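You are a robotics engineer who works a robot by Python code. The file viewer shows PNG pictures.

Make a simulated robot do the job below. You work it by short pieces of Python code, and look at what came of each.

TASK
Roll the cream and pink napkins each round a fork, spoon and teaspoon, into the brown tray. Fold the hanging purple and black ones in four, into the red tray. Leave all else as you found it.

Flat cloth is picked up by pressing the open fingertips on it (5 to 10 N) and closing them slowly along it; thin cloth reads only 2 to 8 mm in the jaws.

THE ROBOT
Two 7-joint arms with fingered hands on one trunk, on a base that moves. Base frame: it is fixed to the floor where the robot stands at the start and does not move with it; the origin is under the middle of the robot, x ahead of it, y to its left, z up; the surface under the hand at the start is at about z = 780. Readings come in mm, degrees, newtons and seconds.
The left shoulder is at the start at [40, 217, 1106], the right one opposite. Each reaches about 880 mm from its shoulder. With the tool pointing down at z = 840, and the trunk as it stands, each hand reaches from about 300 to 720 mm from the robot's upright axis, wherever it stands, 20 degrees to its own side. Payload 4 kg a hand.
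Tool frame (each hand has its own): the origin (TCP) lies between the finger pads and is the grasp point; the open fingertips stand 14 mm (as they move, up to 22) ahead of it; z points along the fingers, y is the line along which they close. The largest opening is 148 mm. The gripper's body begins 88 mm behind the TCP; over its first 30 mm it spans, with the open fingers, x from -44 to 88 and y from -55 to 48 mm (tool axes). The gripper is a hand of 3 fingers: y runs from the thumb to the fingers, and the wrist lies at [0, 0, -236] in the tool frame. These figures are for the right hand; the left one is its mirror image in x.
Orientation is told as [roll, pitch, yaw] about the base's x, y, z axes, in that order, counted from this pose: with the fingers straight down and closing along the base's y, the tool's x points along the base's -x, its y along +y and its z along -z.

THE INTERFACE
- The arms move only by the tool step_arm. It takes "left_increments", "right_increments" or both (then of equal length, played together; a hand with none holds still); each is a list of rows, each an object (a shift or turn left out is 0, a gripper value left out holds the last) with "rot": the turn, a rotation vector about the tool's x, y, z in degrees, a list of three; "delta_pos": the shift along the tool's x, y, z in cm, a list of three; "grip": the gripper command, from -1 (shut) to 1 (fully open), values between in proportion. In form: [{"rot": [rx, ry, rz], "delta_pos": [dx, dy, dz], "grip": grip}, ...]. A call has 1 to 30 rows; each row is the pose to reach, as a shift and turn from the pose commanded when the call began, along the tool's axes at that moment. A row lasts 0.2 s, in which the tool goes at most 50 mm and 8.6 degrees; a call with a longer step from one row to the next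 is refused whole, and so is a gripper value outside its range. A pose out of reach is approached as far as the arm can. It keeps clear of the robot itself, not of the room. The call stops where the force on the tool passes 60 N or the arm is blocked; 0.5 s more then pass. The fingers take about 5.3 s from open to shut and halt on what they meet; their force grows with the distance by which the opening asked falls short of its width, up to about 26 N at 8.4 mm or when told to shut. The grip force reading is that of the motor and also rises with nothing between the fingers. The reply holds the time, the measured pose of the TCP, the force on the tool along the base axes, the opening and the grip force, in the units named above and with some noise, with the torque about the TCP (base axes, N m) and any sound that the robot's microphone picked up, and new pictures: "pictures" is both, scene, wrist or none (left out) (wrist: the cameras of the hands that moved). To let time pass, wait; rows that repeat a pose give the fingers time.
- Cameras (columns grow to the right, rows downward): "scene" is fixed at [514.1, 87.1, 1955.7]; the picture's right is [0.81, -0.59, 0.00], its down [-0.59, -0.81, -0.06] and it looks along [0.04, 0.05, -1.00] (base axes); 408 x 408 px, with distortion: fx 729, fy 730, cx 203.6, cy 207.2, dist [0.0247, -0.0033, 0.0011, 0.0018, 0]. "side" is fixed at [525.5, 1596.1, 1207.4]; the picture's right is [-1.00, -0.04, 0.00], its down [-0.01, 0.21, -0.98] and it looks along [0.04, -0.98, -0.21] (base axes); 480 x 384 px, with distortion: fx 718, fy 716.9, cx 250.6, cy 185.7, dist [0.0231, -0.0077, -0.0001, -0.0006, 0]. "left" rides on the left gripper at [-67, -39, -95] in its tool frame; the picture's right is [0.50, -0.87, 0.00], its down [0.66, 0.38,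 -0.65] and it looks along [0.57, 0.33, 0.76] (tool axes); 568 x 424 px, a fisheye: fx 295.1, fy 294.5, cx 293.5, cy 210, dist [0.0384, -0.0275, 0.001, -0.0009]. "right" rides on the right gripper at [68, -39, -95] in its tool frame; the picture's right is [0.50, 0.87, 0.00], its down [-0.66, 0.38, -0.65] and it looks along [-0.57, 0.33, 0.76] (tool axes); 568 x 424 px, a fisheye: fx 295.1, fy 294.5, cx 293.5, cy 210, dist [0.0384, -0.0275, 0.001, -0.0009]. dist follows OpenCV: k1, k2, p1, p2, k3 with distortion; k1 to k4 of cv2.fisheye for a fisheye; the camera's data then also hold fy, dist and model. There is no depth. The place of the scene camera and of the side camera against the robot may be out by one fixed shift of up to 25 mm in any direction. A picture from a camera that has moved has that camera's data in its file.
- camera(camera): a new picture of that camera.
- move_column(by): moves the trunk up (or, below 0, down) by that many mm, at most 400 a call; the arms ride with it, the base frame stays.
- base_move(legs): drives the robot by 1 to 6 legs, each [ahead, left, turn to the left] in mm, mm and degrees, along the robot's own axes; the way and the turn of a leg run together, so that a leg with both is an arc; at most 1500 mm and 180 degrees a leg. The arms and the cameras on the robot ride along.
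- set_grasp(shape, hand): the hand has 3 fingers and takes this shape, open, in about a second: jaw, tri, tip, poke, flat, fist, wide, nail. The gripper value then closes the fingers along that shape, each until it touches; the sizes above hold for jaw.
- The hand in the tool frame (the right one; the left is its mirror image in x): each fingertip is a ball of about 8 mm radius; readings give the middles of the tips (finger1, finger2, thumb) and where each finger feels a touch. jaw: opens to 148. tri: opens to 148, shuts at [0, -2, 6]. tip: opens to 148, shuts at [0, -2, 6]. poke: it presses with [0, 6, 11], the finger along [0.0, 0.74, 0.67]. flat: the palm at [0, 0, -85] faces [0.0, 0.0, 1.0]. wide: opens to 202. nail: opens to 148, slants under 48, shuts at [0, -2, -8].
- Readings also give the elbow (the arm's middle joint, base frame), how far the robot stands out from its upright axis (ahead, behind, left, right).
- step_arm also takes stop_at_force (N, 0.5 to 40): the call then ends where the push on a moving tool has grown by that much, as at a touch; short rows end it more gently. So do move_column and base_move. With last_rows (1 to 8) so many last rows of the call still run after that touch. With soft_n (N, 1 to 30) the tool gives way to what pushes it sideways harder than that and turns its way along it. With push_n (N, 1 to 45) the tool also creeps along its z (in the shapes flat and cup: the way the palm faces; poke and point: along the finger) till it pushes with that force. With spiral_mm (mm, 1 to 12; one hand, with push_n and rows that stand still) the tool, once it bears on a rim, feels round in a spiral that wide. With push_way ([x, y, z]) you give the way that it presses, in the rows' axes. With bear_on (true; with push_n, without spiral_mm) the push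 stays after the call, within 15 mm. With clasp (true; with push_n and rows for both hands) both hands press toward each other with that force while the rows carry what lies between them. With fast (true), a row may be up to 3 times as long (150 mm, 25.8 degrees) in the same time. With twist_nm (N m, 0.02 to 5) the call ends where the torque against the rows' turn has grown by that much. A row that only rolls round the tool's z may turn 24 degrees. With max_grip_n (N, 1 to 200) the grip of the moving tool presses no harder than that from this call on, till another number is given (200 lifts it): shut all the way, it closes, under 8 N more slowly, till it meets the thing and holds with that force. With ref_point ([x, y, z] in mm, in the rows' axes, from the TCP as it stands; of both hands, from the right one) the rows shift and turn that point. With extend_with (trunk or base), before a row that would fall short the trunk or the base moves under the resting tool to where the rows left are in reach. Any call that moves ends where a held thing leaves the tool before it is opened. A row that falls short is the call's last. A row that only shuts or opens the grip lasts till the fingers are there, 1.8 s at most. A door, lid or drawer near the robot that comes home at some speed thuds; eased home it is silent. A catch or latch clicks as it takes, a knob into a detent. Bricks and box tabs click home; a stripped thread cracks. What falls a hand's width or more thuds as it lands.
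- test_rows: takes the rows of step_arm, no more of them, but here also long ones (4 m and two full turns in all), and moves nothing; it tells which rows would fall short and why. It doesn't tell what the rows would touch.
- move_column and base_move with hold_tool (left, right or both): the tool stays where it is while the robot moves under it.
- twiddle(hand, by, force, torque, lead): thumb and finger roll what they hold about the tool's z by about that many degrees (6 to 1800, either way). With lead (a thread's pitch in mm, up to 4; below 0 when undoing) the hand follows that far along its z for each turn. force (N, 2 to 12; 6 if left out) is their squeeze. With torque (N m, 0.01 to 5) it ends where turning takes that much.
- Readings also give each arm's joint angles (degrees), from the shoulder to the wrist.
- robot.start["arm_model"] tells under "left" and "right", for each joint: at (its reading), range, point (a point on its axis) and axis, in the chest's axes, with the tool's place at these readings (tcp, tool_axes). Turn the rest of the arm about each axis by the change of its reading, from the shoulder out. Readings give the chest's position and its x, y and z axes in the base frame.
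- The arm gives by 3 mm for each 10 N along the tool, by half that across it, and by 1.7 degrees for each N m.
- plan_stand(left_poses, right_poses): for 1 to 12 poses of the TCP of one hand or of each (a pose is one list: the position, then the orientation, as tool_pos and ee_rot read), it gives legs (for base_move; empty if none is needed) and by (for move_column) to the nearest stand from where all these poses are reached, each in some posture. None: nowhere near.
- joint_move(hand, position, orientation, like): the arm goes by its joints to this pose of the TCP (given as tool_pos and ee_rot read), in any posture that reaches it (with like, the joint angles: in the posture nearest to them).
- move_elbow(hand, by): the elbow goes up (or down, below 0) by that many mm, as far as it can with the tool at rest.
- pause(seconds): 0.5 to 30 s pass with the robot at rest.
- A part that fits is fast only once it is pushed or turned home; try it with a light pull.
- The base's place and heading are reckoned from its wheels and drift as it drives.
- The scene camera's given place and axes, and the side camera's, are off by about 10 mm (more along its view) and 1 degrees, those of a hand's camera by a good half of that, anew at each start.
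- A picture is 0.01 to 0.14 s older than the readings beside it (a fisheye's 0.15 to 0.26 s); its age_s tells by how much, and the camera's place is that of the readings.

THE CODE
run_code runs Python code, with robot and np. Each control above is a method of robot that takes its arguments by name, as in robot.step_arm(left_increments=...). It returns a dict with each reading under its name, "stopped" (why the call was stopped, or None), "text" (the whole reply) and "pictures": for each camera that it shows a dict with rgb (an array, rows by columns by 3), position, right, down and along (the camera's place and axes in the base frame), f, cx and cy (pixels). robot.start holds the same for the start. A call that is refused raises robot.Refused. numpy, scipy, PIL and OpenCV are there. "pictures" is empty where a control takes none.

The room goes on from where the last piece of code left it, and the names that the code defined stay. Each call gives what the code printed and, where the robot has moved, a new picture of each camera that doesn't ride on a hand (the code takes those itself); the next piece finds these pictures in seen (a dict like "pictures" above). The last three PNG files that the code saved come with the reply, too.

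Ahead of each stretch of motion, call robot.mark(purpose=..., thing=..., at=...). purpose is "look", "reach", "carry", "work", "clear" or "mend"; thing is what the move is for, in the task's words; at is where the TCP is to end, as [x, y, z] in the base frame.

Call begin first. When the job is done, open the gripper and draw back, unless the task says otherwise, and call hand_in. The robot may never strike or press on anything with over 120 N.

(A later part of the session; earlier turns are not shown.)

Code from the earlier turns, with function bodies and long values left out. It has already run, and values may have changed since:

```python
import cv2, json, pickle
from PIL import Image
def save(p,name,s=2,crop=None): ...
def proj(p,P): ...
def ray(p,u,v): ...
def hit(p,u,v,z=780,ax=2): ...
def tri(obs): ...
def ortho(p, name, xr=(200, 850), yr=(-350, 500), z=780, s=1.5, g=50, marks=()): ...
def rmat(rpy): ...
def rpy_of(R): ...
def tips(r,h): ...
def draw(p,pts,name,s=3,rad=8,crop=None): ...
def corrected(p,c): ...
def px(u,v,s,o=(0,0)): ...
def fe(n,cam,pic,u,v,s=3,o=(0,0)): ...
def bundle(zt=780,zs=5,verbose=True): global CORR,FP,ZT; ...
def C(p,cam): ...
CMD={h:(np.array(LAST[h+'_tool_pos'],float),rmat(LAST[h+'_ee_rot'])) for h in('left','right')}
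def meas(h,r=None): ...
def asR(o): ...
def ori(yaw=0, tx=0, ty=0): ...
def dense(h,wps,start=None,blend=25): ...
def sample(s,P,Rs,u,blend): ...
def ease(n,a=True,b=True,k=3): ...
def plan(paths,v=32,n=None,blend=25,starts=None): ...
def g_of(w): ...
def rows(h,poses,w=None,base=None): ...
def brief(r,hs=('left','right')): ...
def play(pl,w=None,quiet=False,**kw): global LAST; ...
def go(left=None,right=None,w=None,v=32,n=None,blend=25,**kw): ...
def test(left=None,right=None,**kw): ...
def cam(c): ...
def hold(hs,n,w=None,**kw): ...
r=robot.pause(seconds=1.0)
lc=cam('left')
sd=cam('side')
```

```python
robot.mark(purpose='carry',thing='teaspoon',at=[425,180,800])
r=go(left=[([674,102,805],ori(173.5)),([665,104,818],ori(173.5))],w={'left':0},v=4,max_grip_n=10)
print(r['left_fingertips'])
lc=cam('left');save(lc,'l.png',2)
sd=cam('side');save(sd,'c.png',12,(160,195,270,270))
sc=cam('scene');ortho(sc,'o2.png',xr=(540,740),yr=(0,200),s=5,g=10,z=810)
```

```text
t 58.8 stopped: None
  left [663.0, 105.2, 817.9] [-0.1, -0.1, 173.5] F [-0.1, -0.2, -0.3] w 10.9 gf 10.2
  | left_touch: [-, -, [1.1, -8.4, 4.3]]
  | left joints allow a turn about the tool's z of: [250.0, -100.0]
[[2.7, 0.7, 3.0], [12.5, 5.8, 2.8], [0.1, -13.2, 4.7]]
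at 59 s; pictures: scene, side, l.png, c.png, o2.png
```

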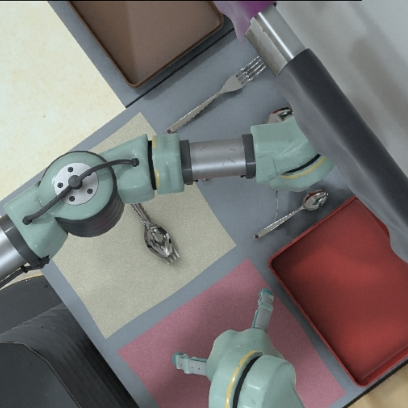

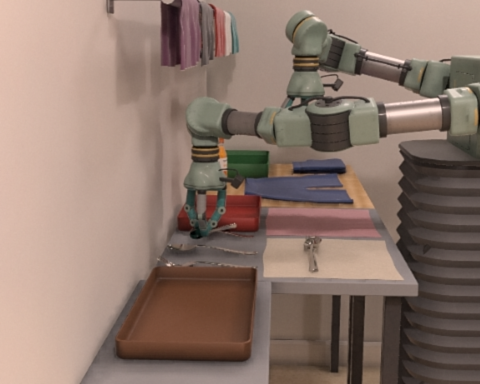

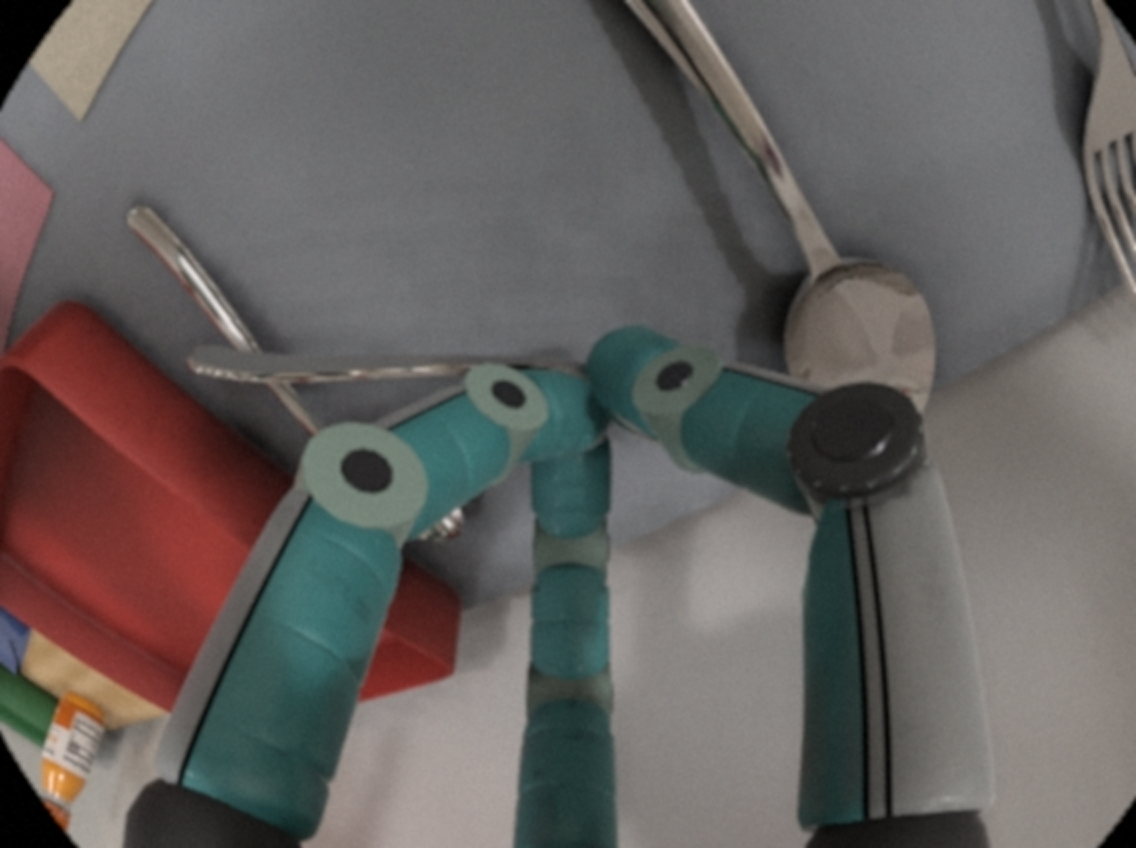

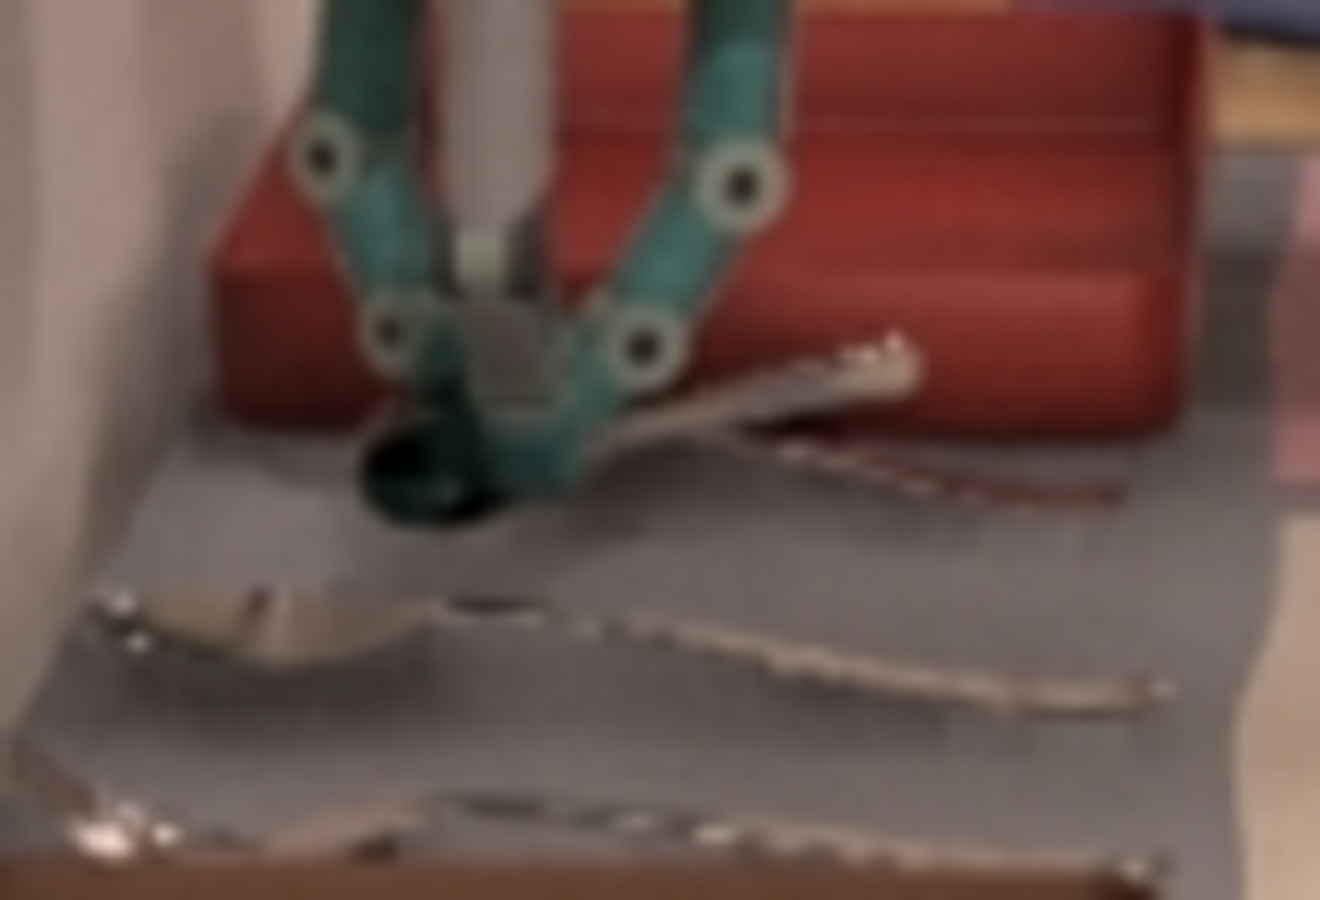

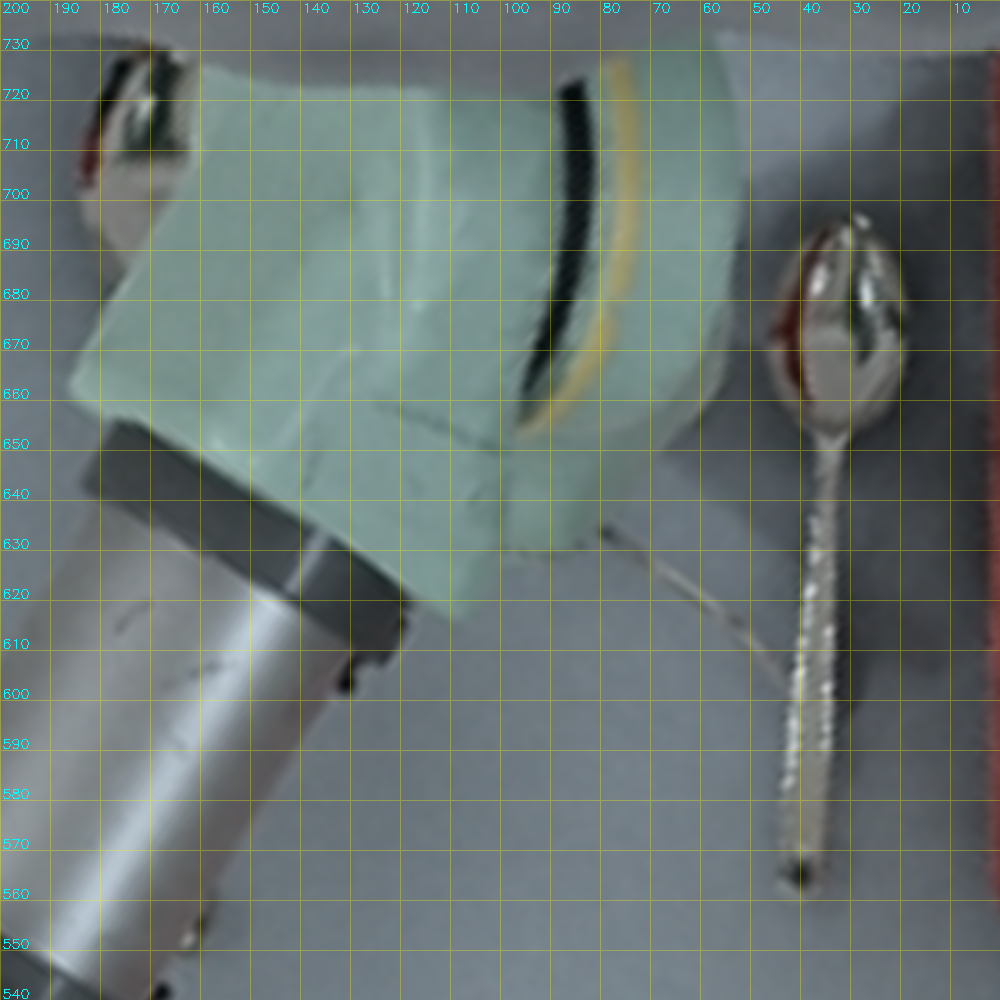

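```python
robot.mark(purpose='carry',thing='teaspoon',at=[420,238,801])
r=go(left=[([640,120,842],ori(178)),([450,228,848],ori(215)),([420,238,822],ori(219))],v=28)
lc=cam('left');save(lc,'l.png',2)
sd=cam('side');save(sd,'c.png',10,(270,200,360,290))
ortho(lc,'o1.png',xr=(360,500),yr=(90,320),s=5,g=10,z=816,marks=tips(r,'left'))
```

```text
t 63.0 stopped: None
  left [417.2, 238.9, 820.8] [0.0, -0.1, -141.3] F [0.0, -0.3, -0.1] w 10.9 gf 9.9
  | left_touch: [-, -, [0.6, -8.1, 4.4]]
  | left joints allow a turn about the tool's z of: [350.0, -30.0]
at 63 s; pictures: scene, side, l.png, c.png, o1.png
```

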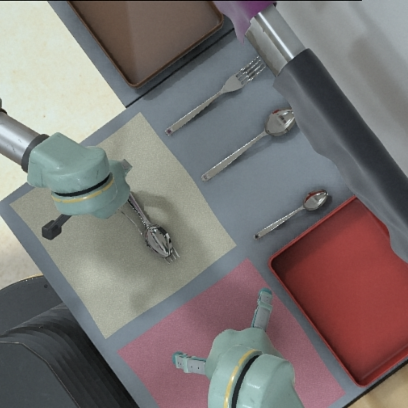

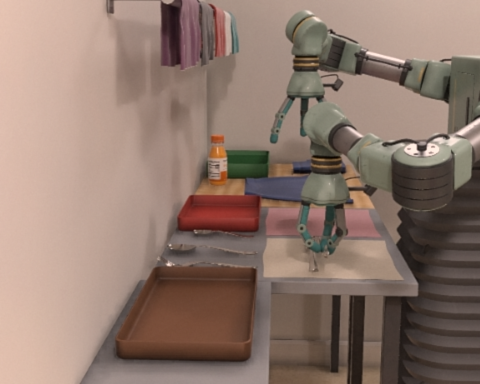

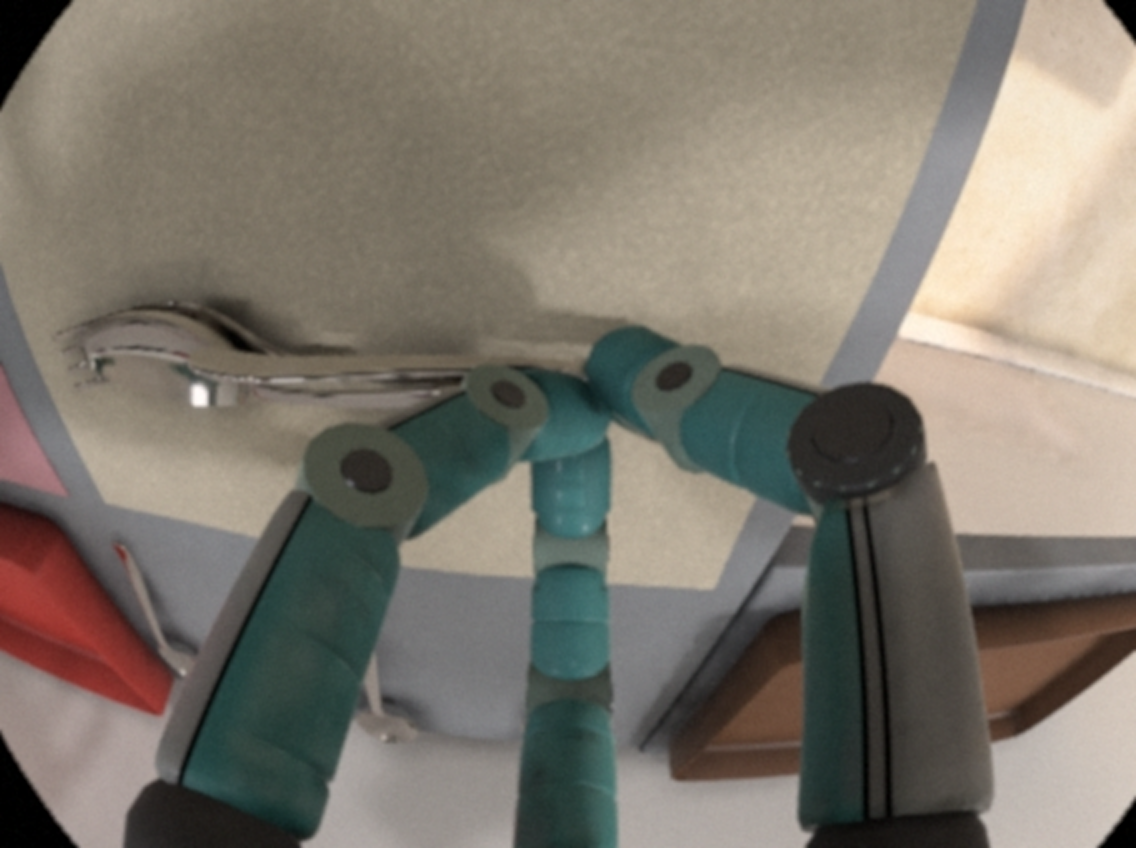

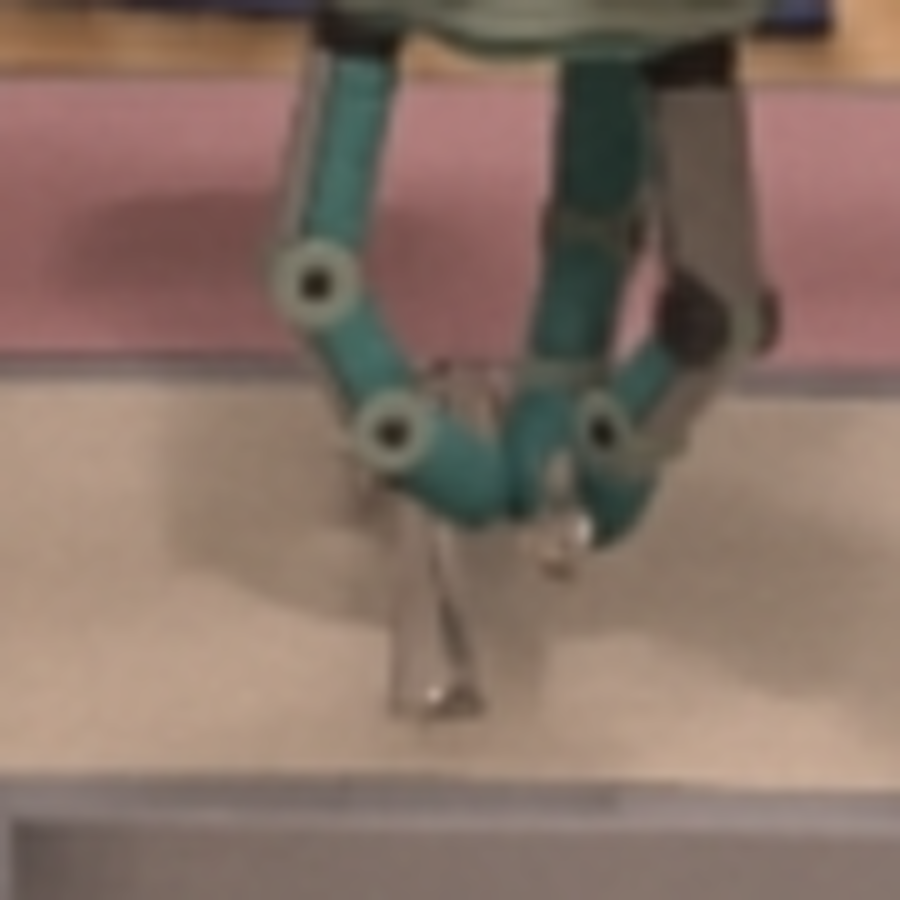

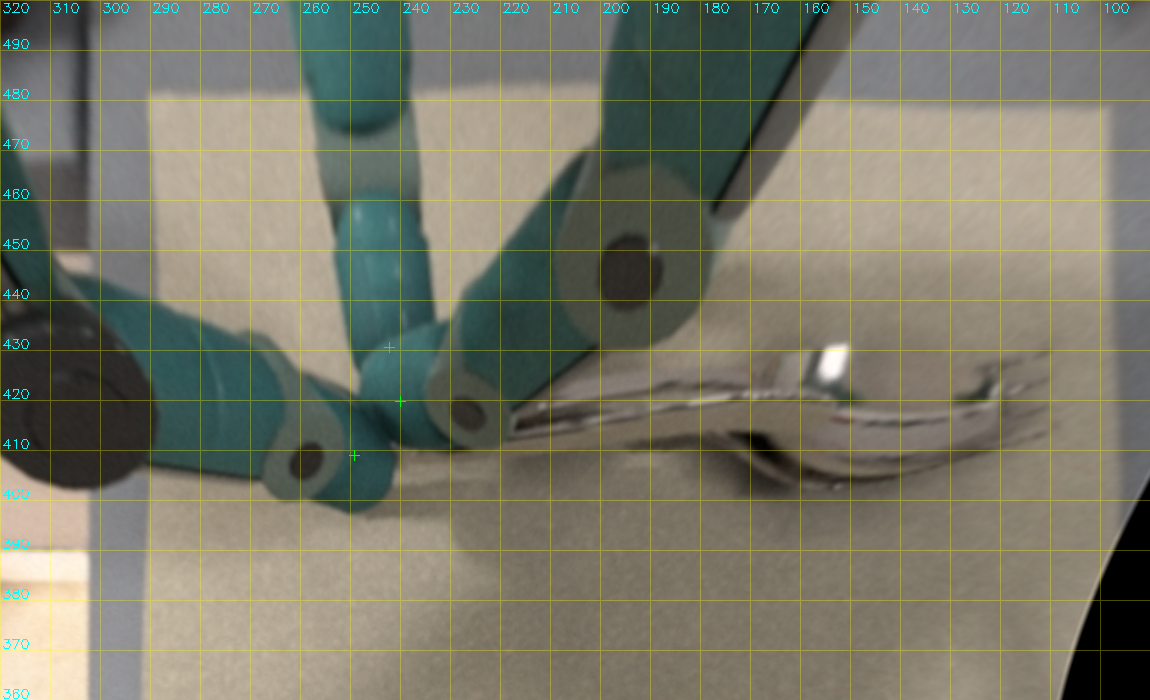

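```python
r=go(left=[([424.5,238,804],ori(217))],v=7,stop_at_force=3)
robot.mark(purpose='clear',thing='teaspoon',at=[450,262,850])
r=hold(['left'],1,{'left':30})
p=CMD['left'][0]
r=go(left=[(p+[0,0,25],ori(217)),([465,275,850],ori(170))],v=25)
sc=cam('scene');ortho(sc,'o2.png',xr=(260,560),yr=(20,340),s=3.5,g=10,z=792)
sd=cam('side');save(sd,'c.png',10,(270,200,360,290))
lc=cam('left');save(lc,'l.png',2)
```

```text
t 64.8 stopped: None
  left [422.1, 239.3, 803.0] [-0.1, 0.2, -143.2] F [-0.5, -0.5, 0.3] w 10.9 gf 9.9
  | left_touch: [-, -, [0.6, -8.4, 5.2]]
  | left joints allow a turn about the tool's z of: [350.0, -40.0]
t 65.8 stopped: None
  left [421.9, 239.0, 803.1] [-0.1, 0.2, -143.2] F [-0.6, -0.5, 0.7] w 29.6 gf 0.0
  | left joints allow a turn about the tool's z of: [350.0, -40.0]
t 68.8 stopped: None
  left [462.2, 276.6, 849.1] [0.0, 0.0, 169.9] F [-0.6, -0.3, 0.0] w 29.9 gf 0.1
  | left joints allow a turn about the tool's z of: [280.0, -90.0]
at 69 s; pictures: scene, side, o2.png, c.png, l.png
```

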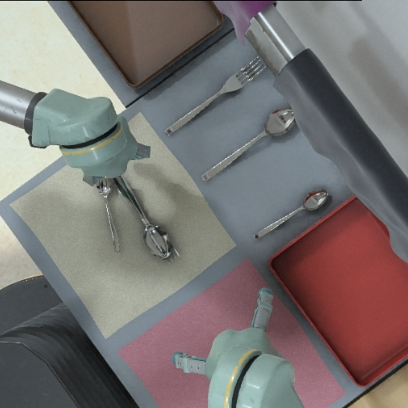

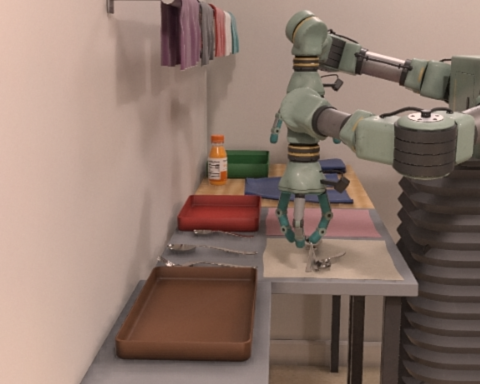

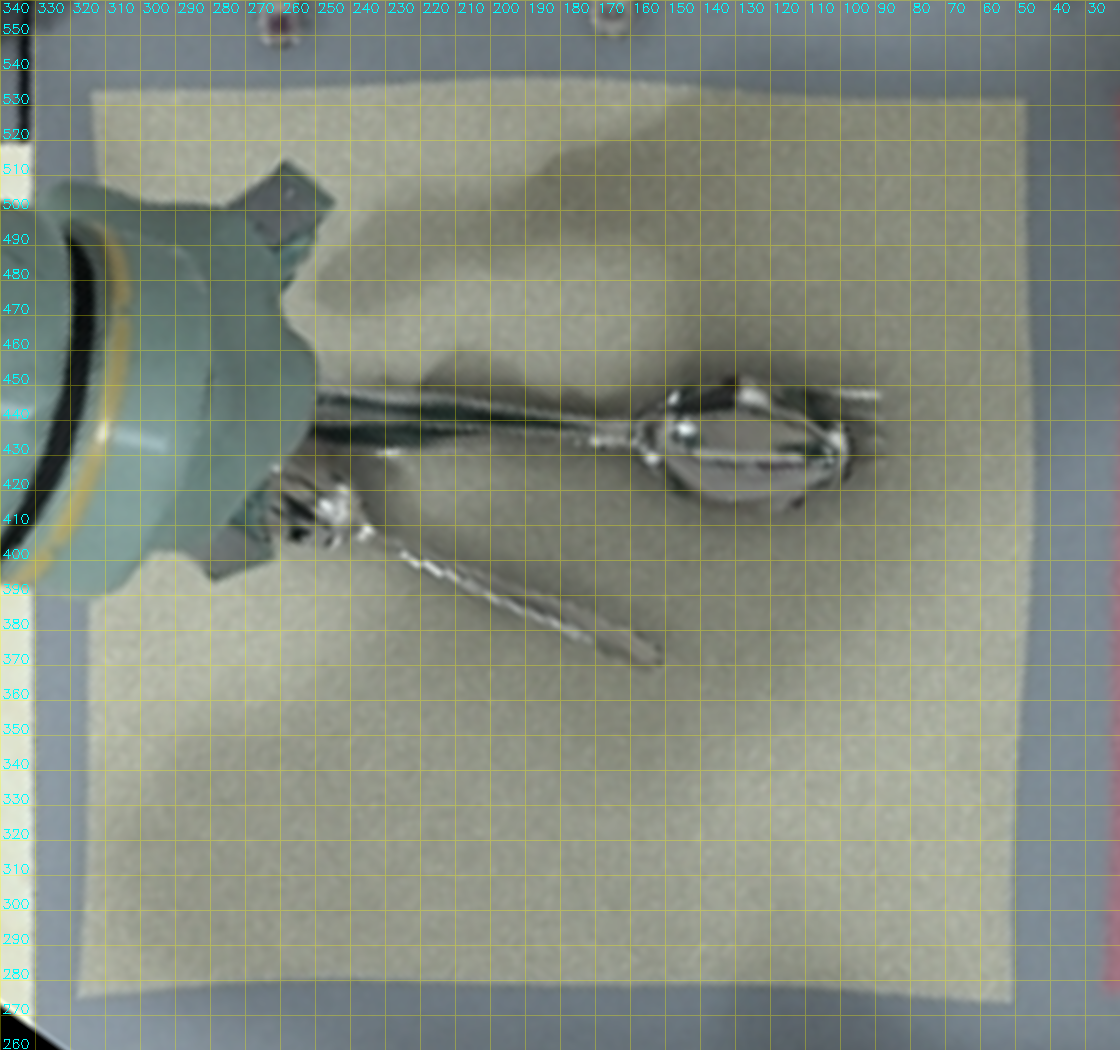

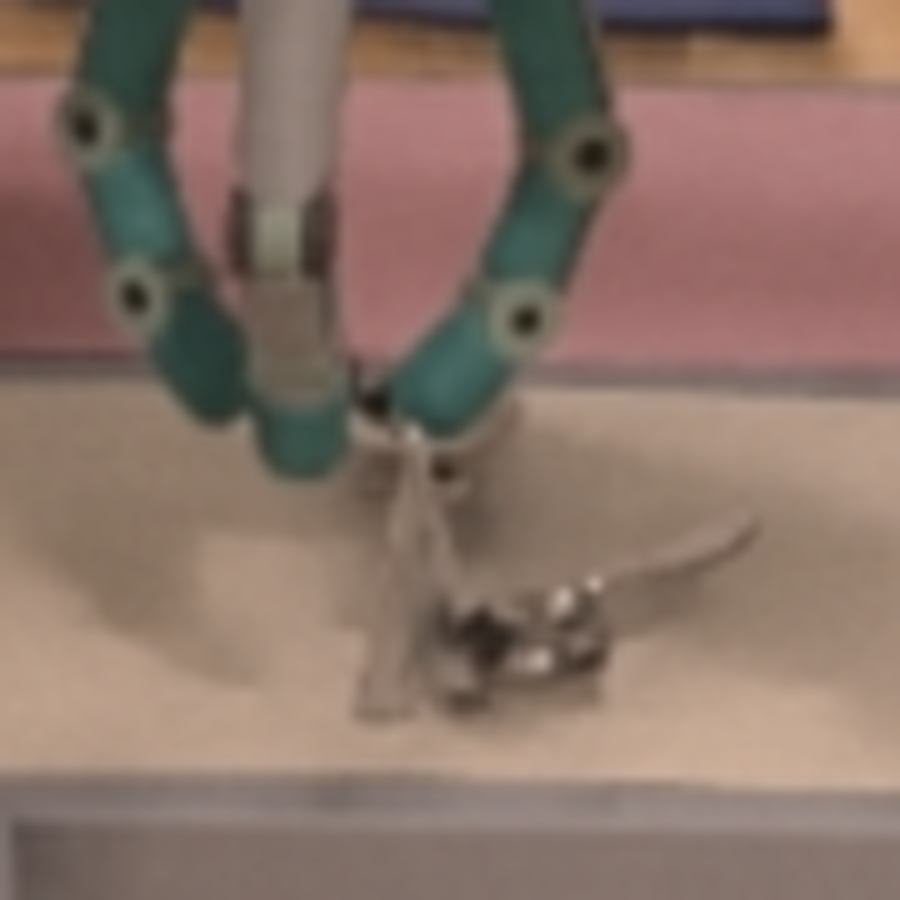

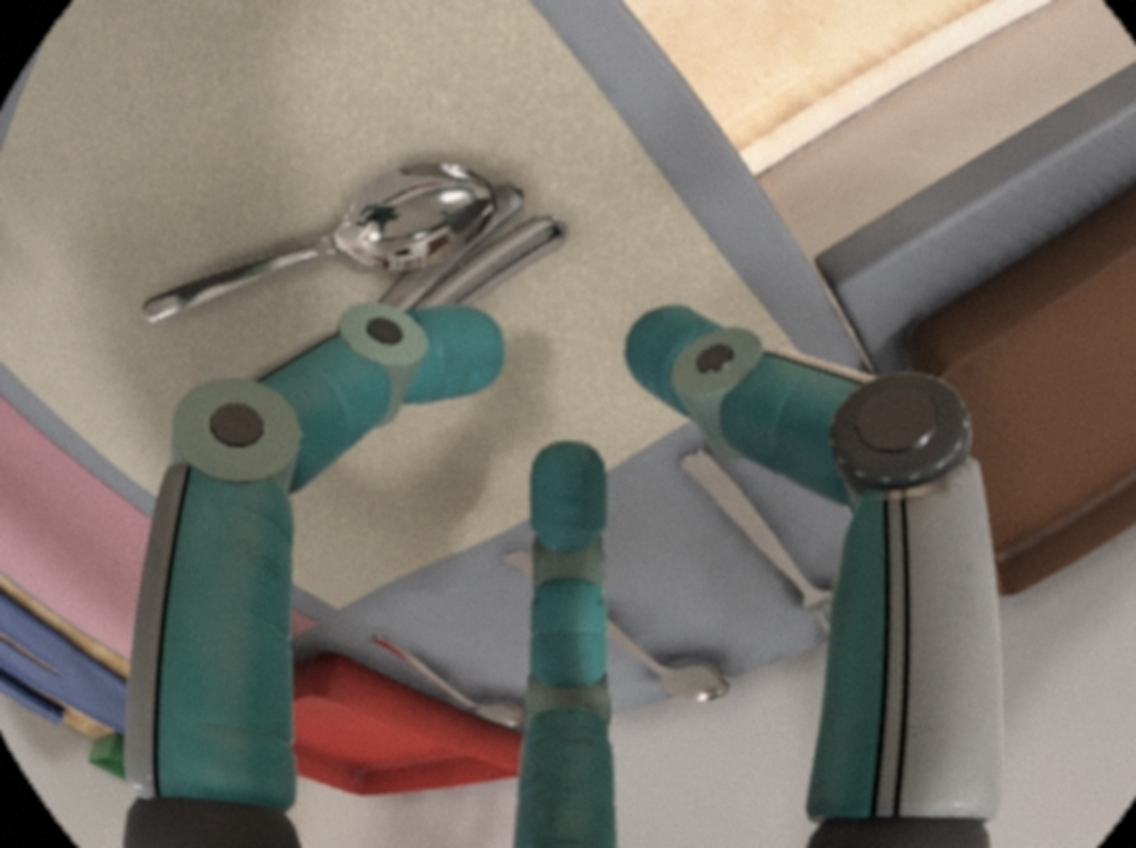

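```python
def sync(h): CMD[h]=(meas(h)[0],CMD[h][1])
sync('left')
robot.mark(purpose='mend',thing='teaspoon',at=[386,177,798])
r=go(left=[([350,185,835],ori(100)),([340,177,815],ori(90)),([340,177,798],ori(90))],v=33,blend=15)
r=go(left=[([386,177,798],ori(90))],v=9)
sd=cam('side');save(sd,'c.png',10,(270,200,360,290))
lc=cam('left');save(lc,'l.png',2)
ortho(lc,'o1.png',xr=(360,500),yr=(60,300),s=5,g=10,z=792,marks=tips(r,'left'))
```

```text
t 72.3 stopped: None
  left [339.6, 176.9, 798.1] [-0.1, 0.0, 89.8] F [-0.4, -0.3, 0.4] w 29.9 gf 0.1
  | left joints allow a turn about the tool's z of: [260.0, -140.0]
t 74.5 stopped: None
  left [386.0, 176.7, 798.4] [-0.1, 0.1, 89.8] F [-0.7, 0.0, 0.0] w 28.6 gf 0.0
  | left joints allow a turn about the tool's z of: [240.0, -150.0]
at 75 s; pictures: scene, side, c.png, l.png, o1.png
```

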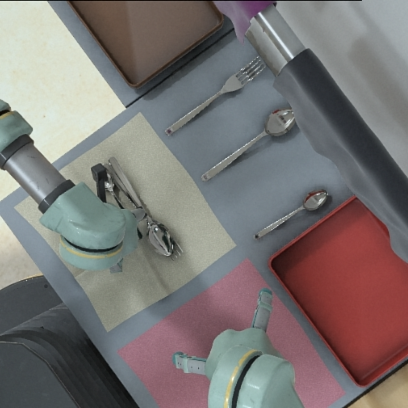

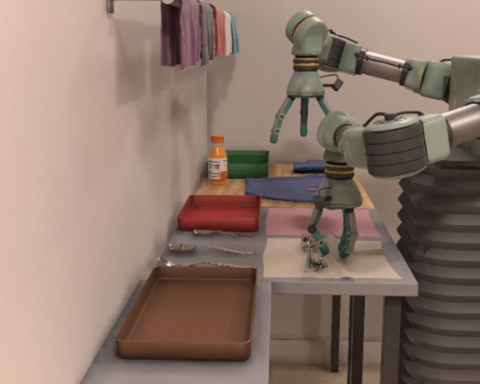

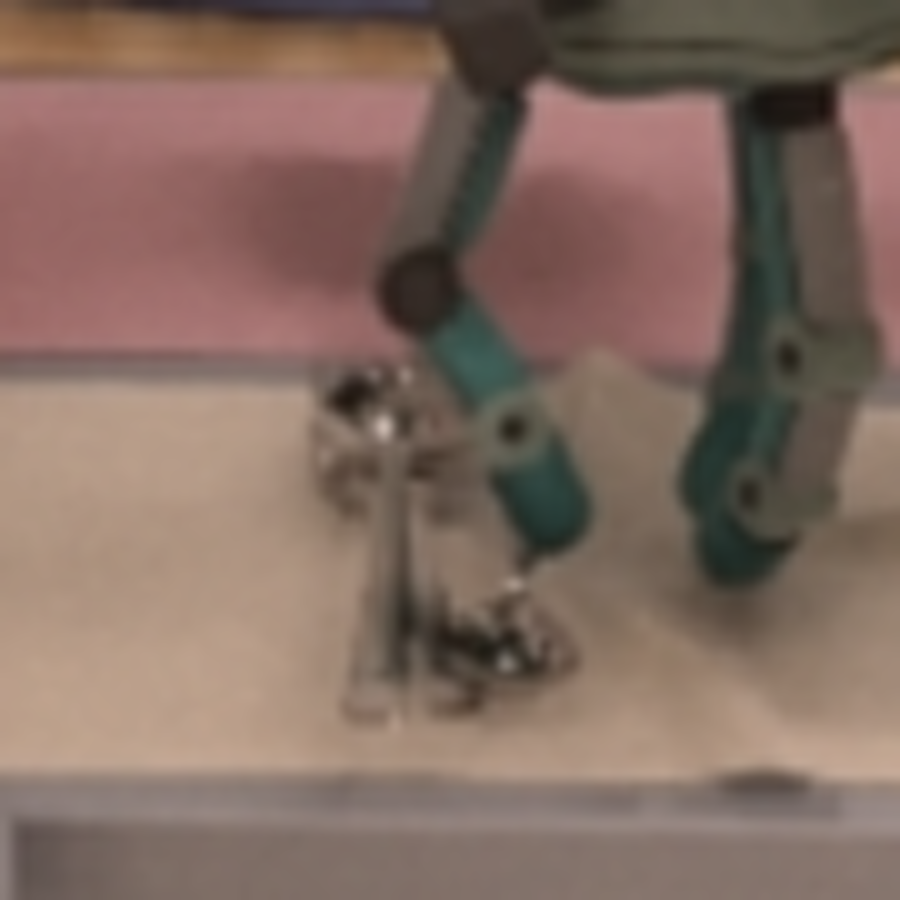

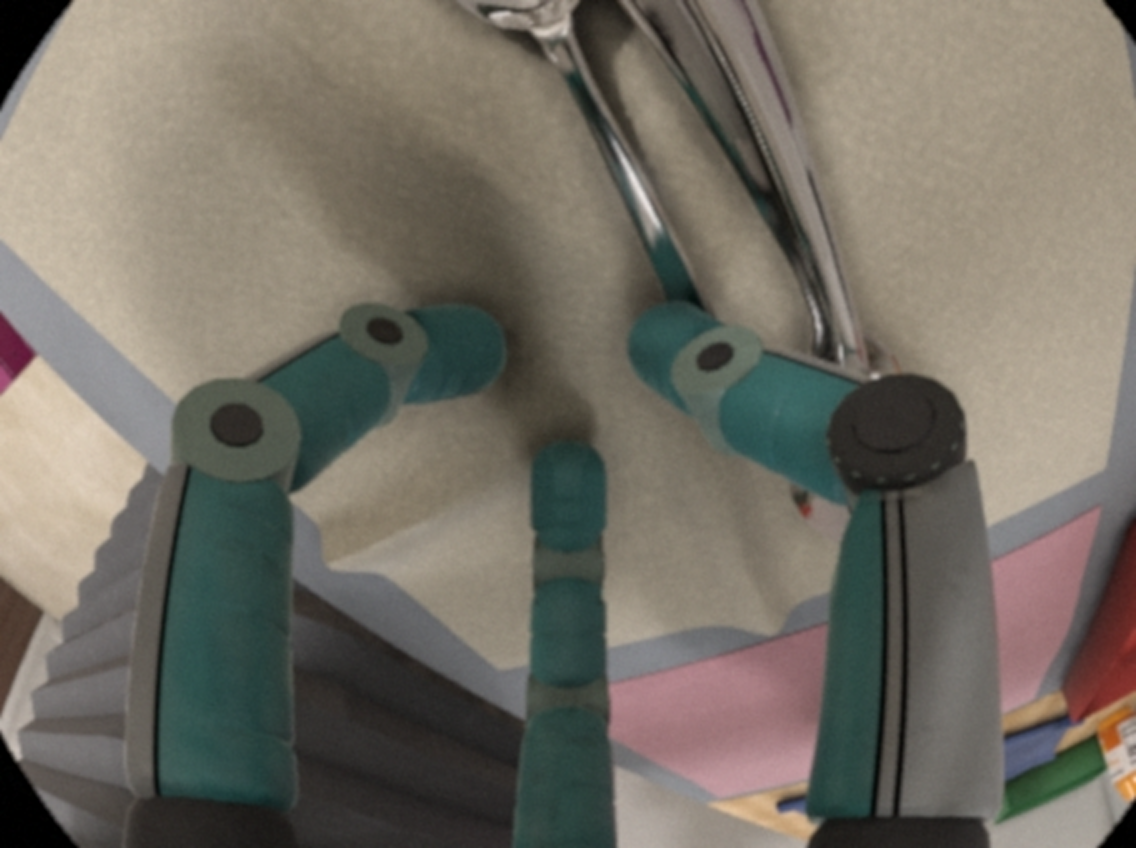

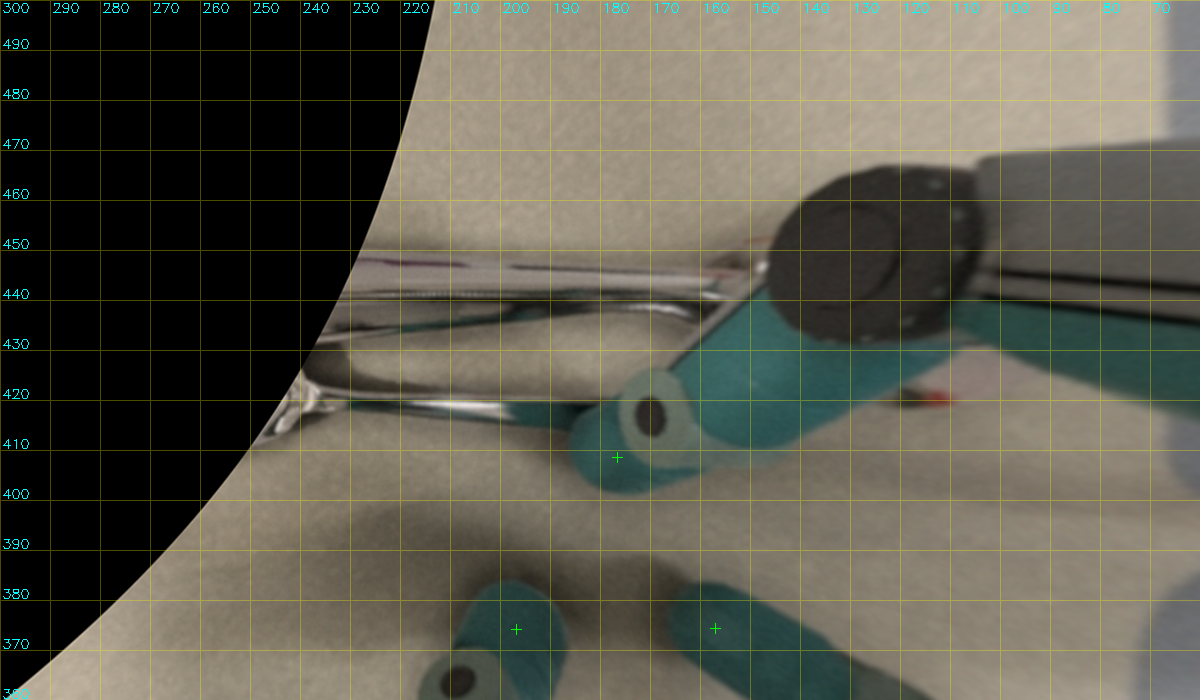

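```python
sc=cam('scene');ortho(sc,'o2.png',xr=(240,560),yr=(20,340),s=3.5,g=10,z=782)
Ls=[([400,200,850],ori(90)),([510,285,850],ori(90)),([510,285,796],ori(90)),([420,285,830],ori(90,25)),([305,285,850],ori(90)),([305,285,796],ori(90)),([430,285,930],ori(90)),([510,285,810],ori(90,-25))]
Rs=[([450,-20,950],ori(45))]+[(np.array(p)-[0,205,0],R) for p,R in Ls[1:]]
test(left=Ls,right=Rs)
print(robot.plan_stand(left_poses=[[*p,*rpy_of(R)] for p,R in Ls[1:]],right_poses=[[*map(float,p),*rpy_of(R)] for p,R in Rs[1:]])['text'])
```

```text
every row is in reach
left fingertips at the last pose, as now bent (base frame): [[497.0, 305.0, 810.0], [497.0, 265.0, 810.0], [529.0, 285.0, 795.0]]
right fingertips at the last pose, as now bent (base frame): [[469.0, 8.0, 823.0], [469.0, 150.0, 823.0], [581.0, 79.0, 771.0]]
legs: [[0.0, 150.0, 0.0]]
by: 0.0
at 75 s; pictures: scene, side, o2.png
```

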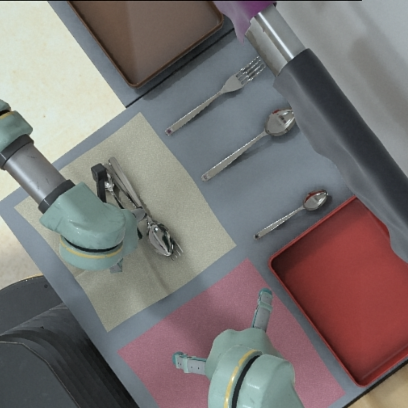

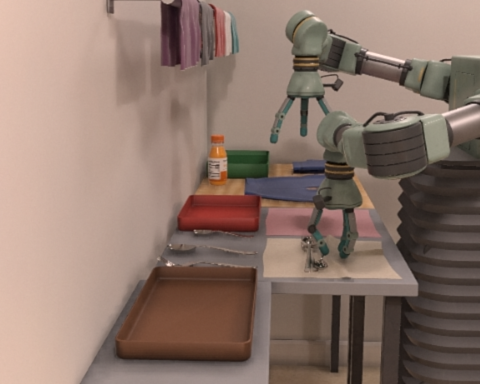

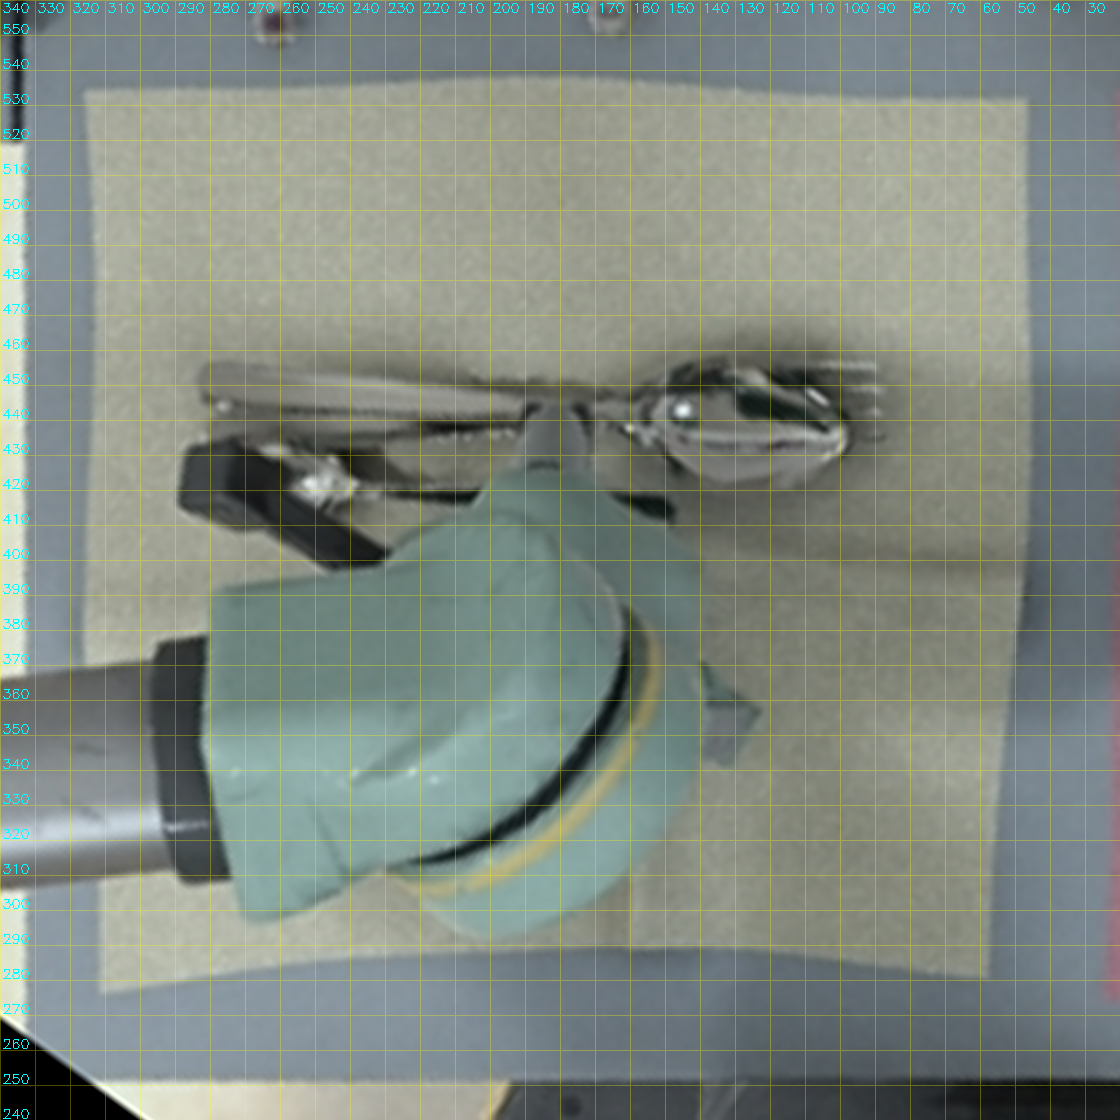

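```python
robot.mark(purpose='reach',thing='cream napkin',at=[504,287,796])
pl=plan({'left':[([383,178,835],ori(90)),([490,280,845],ori(90)),([504,287,830],ori(90)),([504,287,806],ori(90))],
         'right':[([490,40,900],ori(75)),([502,77,835],ori(90)),([502,77,806],ori(90))]},v=26,blend=18)
n=len(pl['left']);print(n)
r=play(pl,w={'left':[30]*5+[37]*(n-5),'right':37})
lc=cam('left');rc=cam('right');save(lc,'l.png',2);save(rc,'r.png',2)
print(r['left_fingertips'],r['right_fingertips'])
a=ortho(lc,None,xr=(440,570),yr=(230,340),s=5,g=0,z=782);ortho(lc,'o1.png',xr=(440,570),yr=(230,340),s=5,g=10,z=782,marks=tips(r,'left'));ortho(rc,'o2.png',xr=(440,570),yr=(20,130),s=5,g=10,z=782,marks=tips(r,'right'))
def hcat(names,out):
    ims=[np.array(Image.open(n)) for n in names];H=max(i.shape[0] for i in ims)
    Image.fromarray(np.hstack([np.pad(i,((0,H-i.shape[0]),(0,6),(0,0))) for i in ims])).save(out)
hcat(['o1.png','o2.png'],'o.png')
```

```text
21
t 80.2 stopped: None
  left [504.8, 286.5, 806.2] [-0.1, 0.1, 89.8] F [-0.3, -0.1, 0.5] w 37.2 gf 0.1
  right [501.3, 75.6, 807.2] [0.0, -0.1, 89.6] F [0.2, 0.3, 0.4] w 37.7 gf 0.1
  | left joints allow a turn about the tool's z of: [200.0, -180.0]
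  | right joints allow a turn about the tool's z of: [150.0, -220.0]
[[-23.3, 12.8, 6.9], [22.5, 13.6, 6.0], [0.5, -25.9, 6.1]] [[23.1, 12.8, 5.0], [-23.1, 13.0, 6.1], [0.2, -25.9, 5.8]]
at 80 s; pictures: scene, side, o1.png, o2.png, o.png
```

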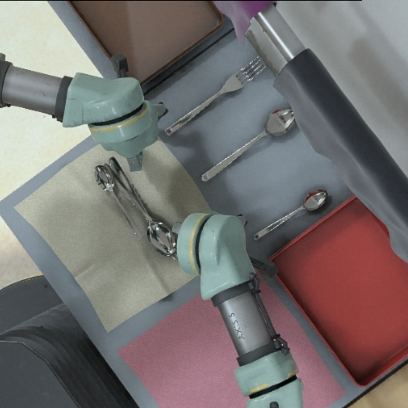

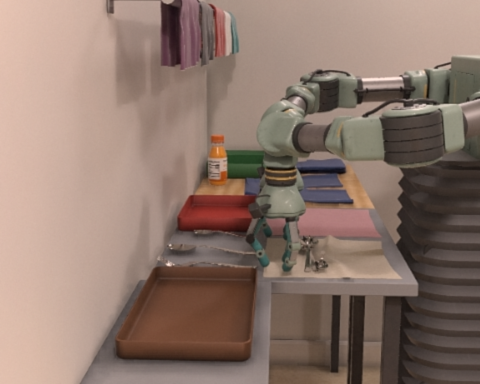

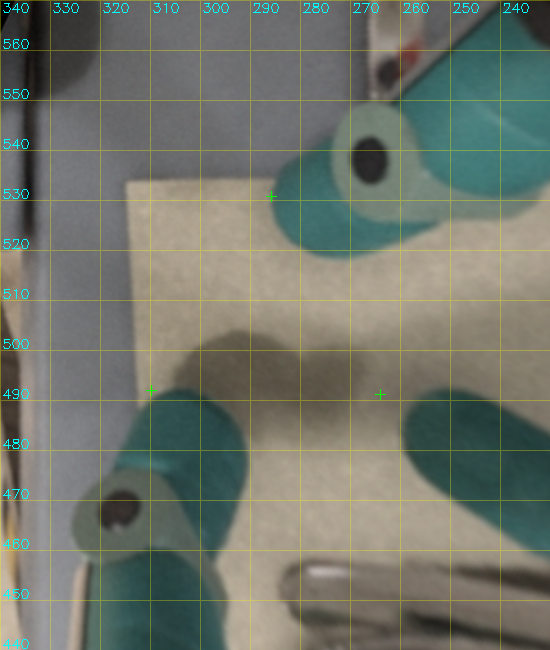

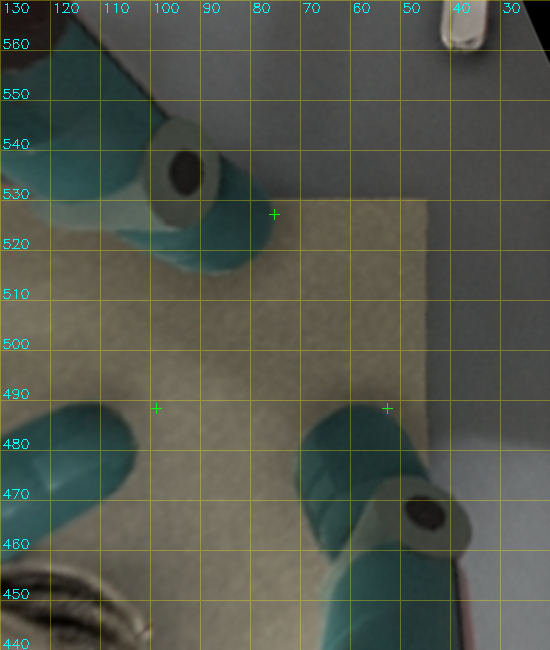

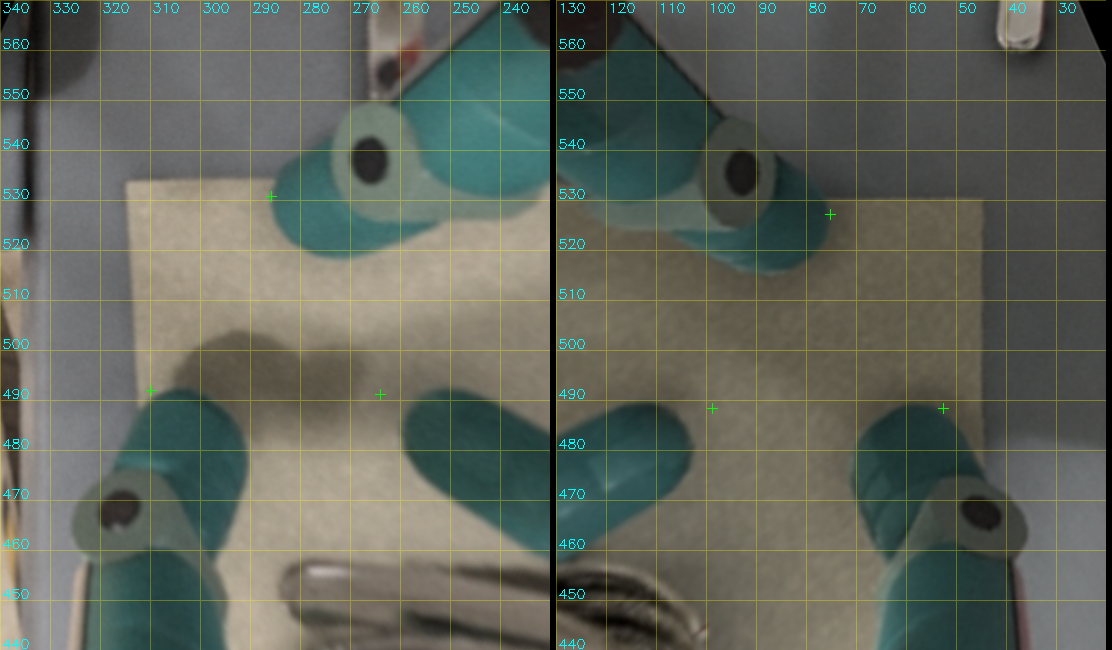

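```python
def pinch(tg,w0,shift,push=7,grip=20,nc=10,zc=798.):
    # tg: hand -> (x,y), shift: hand -> (dx,dy) made while closing
    go(**{h:[([*tg[h],zc],CMD[h][1])] for h in tg},n=3,quiet=True)
    pl={};w={}
    for h in tg:
        p,R=CMD[h];s=np.array([*shift[h],0.])
        pl[h]=[(p,R)]*5+[(p+s*(i+1)/nc,R) for i in range(nc)]+[(p+s,R)]*3
        w[h]=[None]*5+[w0*(1-(i+1)/nc) for i in range(nc)]+[0]*3
    r=play(pl,w,push_n=push,max_grip_n=grip)
    for h in tg: print(h,r[h+'_fingertips'])
    return r
robot.mark(purpose='work',thing='cream napkin',at=[504,274,796])
r=pinch({'left':(504,285),'right':(502,77)},37,{'left':(-3,-11),'right':(-3,11)})
def both(name='lr.png',s=2,crop=(130,60,460,330)):
    global lc,rc
    lc=cam('left');rc=cam('right')
    f=lambda p:cv2.resize(np.ascontiguousarray(p['rgb'][crop[1]:crop[3],crop[0]:crop[2]]),None,fx=s,fy=s,interpolation=cv2.INTER_CUBIC)
    Image.fromarray(np.hstack([f(lc),f(rc)])).save(name)
both()
sd=cam('side');save(sd,'c.png',7,(230,180,420,300))
```

```text
t 84.4 stopped: stopped in row 14 (right hand): the held thing left the tool; the commanded pose is now the measured one
  left [503.1, 276.9, 791.3] [-0.3, 0.2, 89.9] F [-0.7, 0.0, 3.1] w 12.5 gf 20.0
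  right [500.3, 83.8, 791.9] [-0.1, -0.1, 90.2] F [1.4, 0.2, 3.8] w 9.1 gf 20.5
  | left joints allow a turn about the tool's z of: [200.0, -170.0]
  | right joints allow a turn about the tool's z of: [140.0, -220.0]
  | stopped in row 14 (right hand): the held thing left the tool; the commanded pose is now the measured one
left [[-6.8, 2.8, 1.9], [5.1, 4.5, 2.3], [0.5, -6.5, 1.9]]
right [[5.3, 3.5, 2.5], [-5.7, 2.0, 2.7], [-0.1, -6.3, 3.1]]
at 84 s; pictures: scene, side, lr.png, c.png
```

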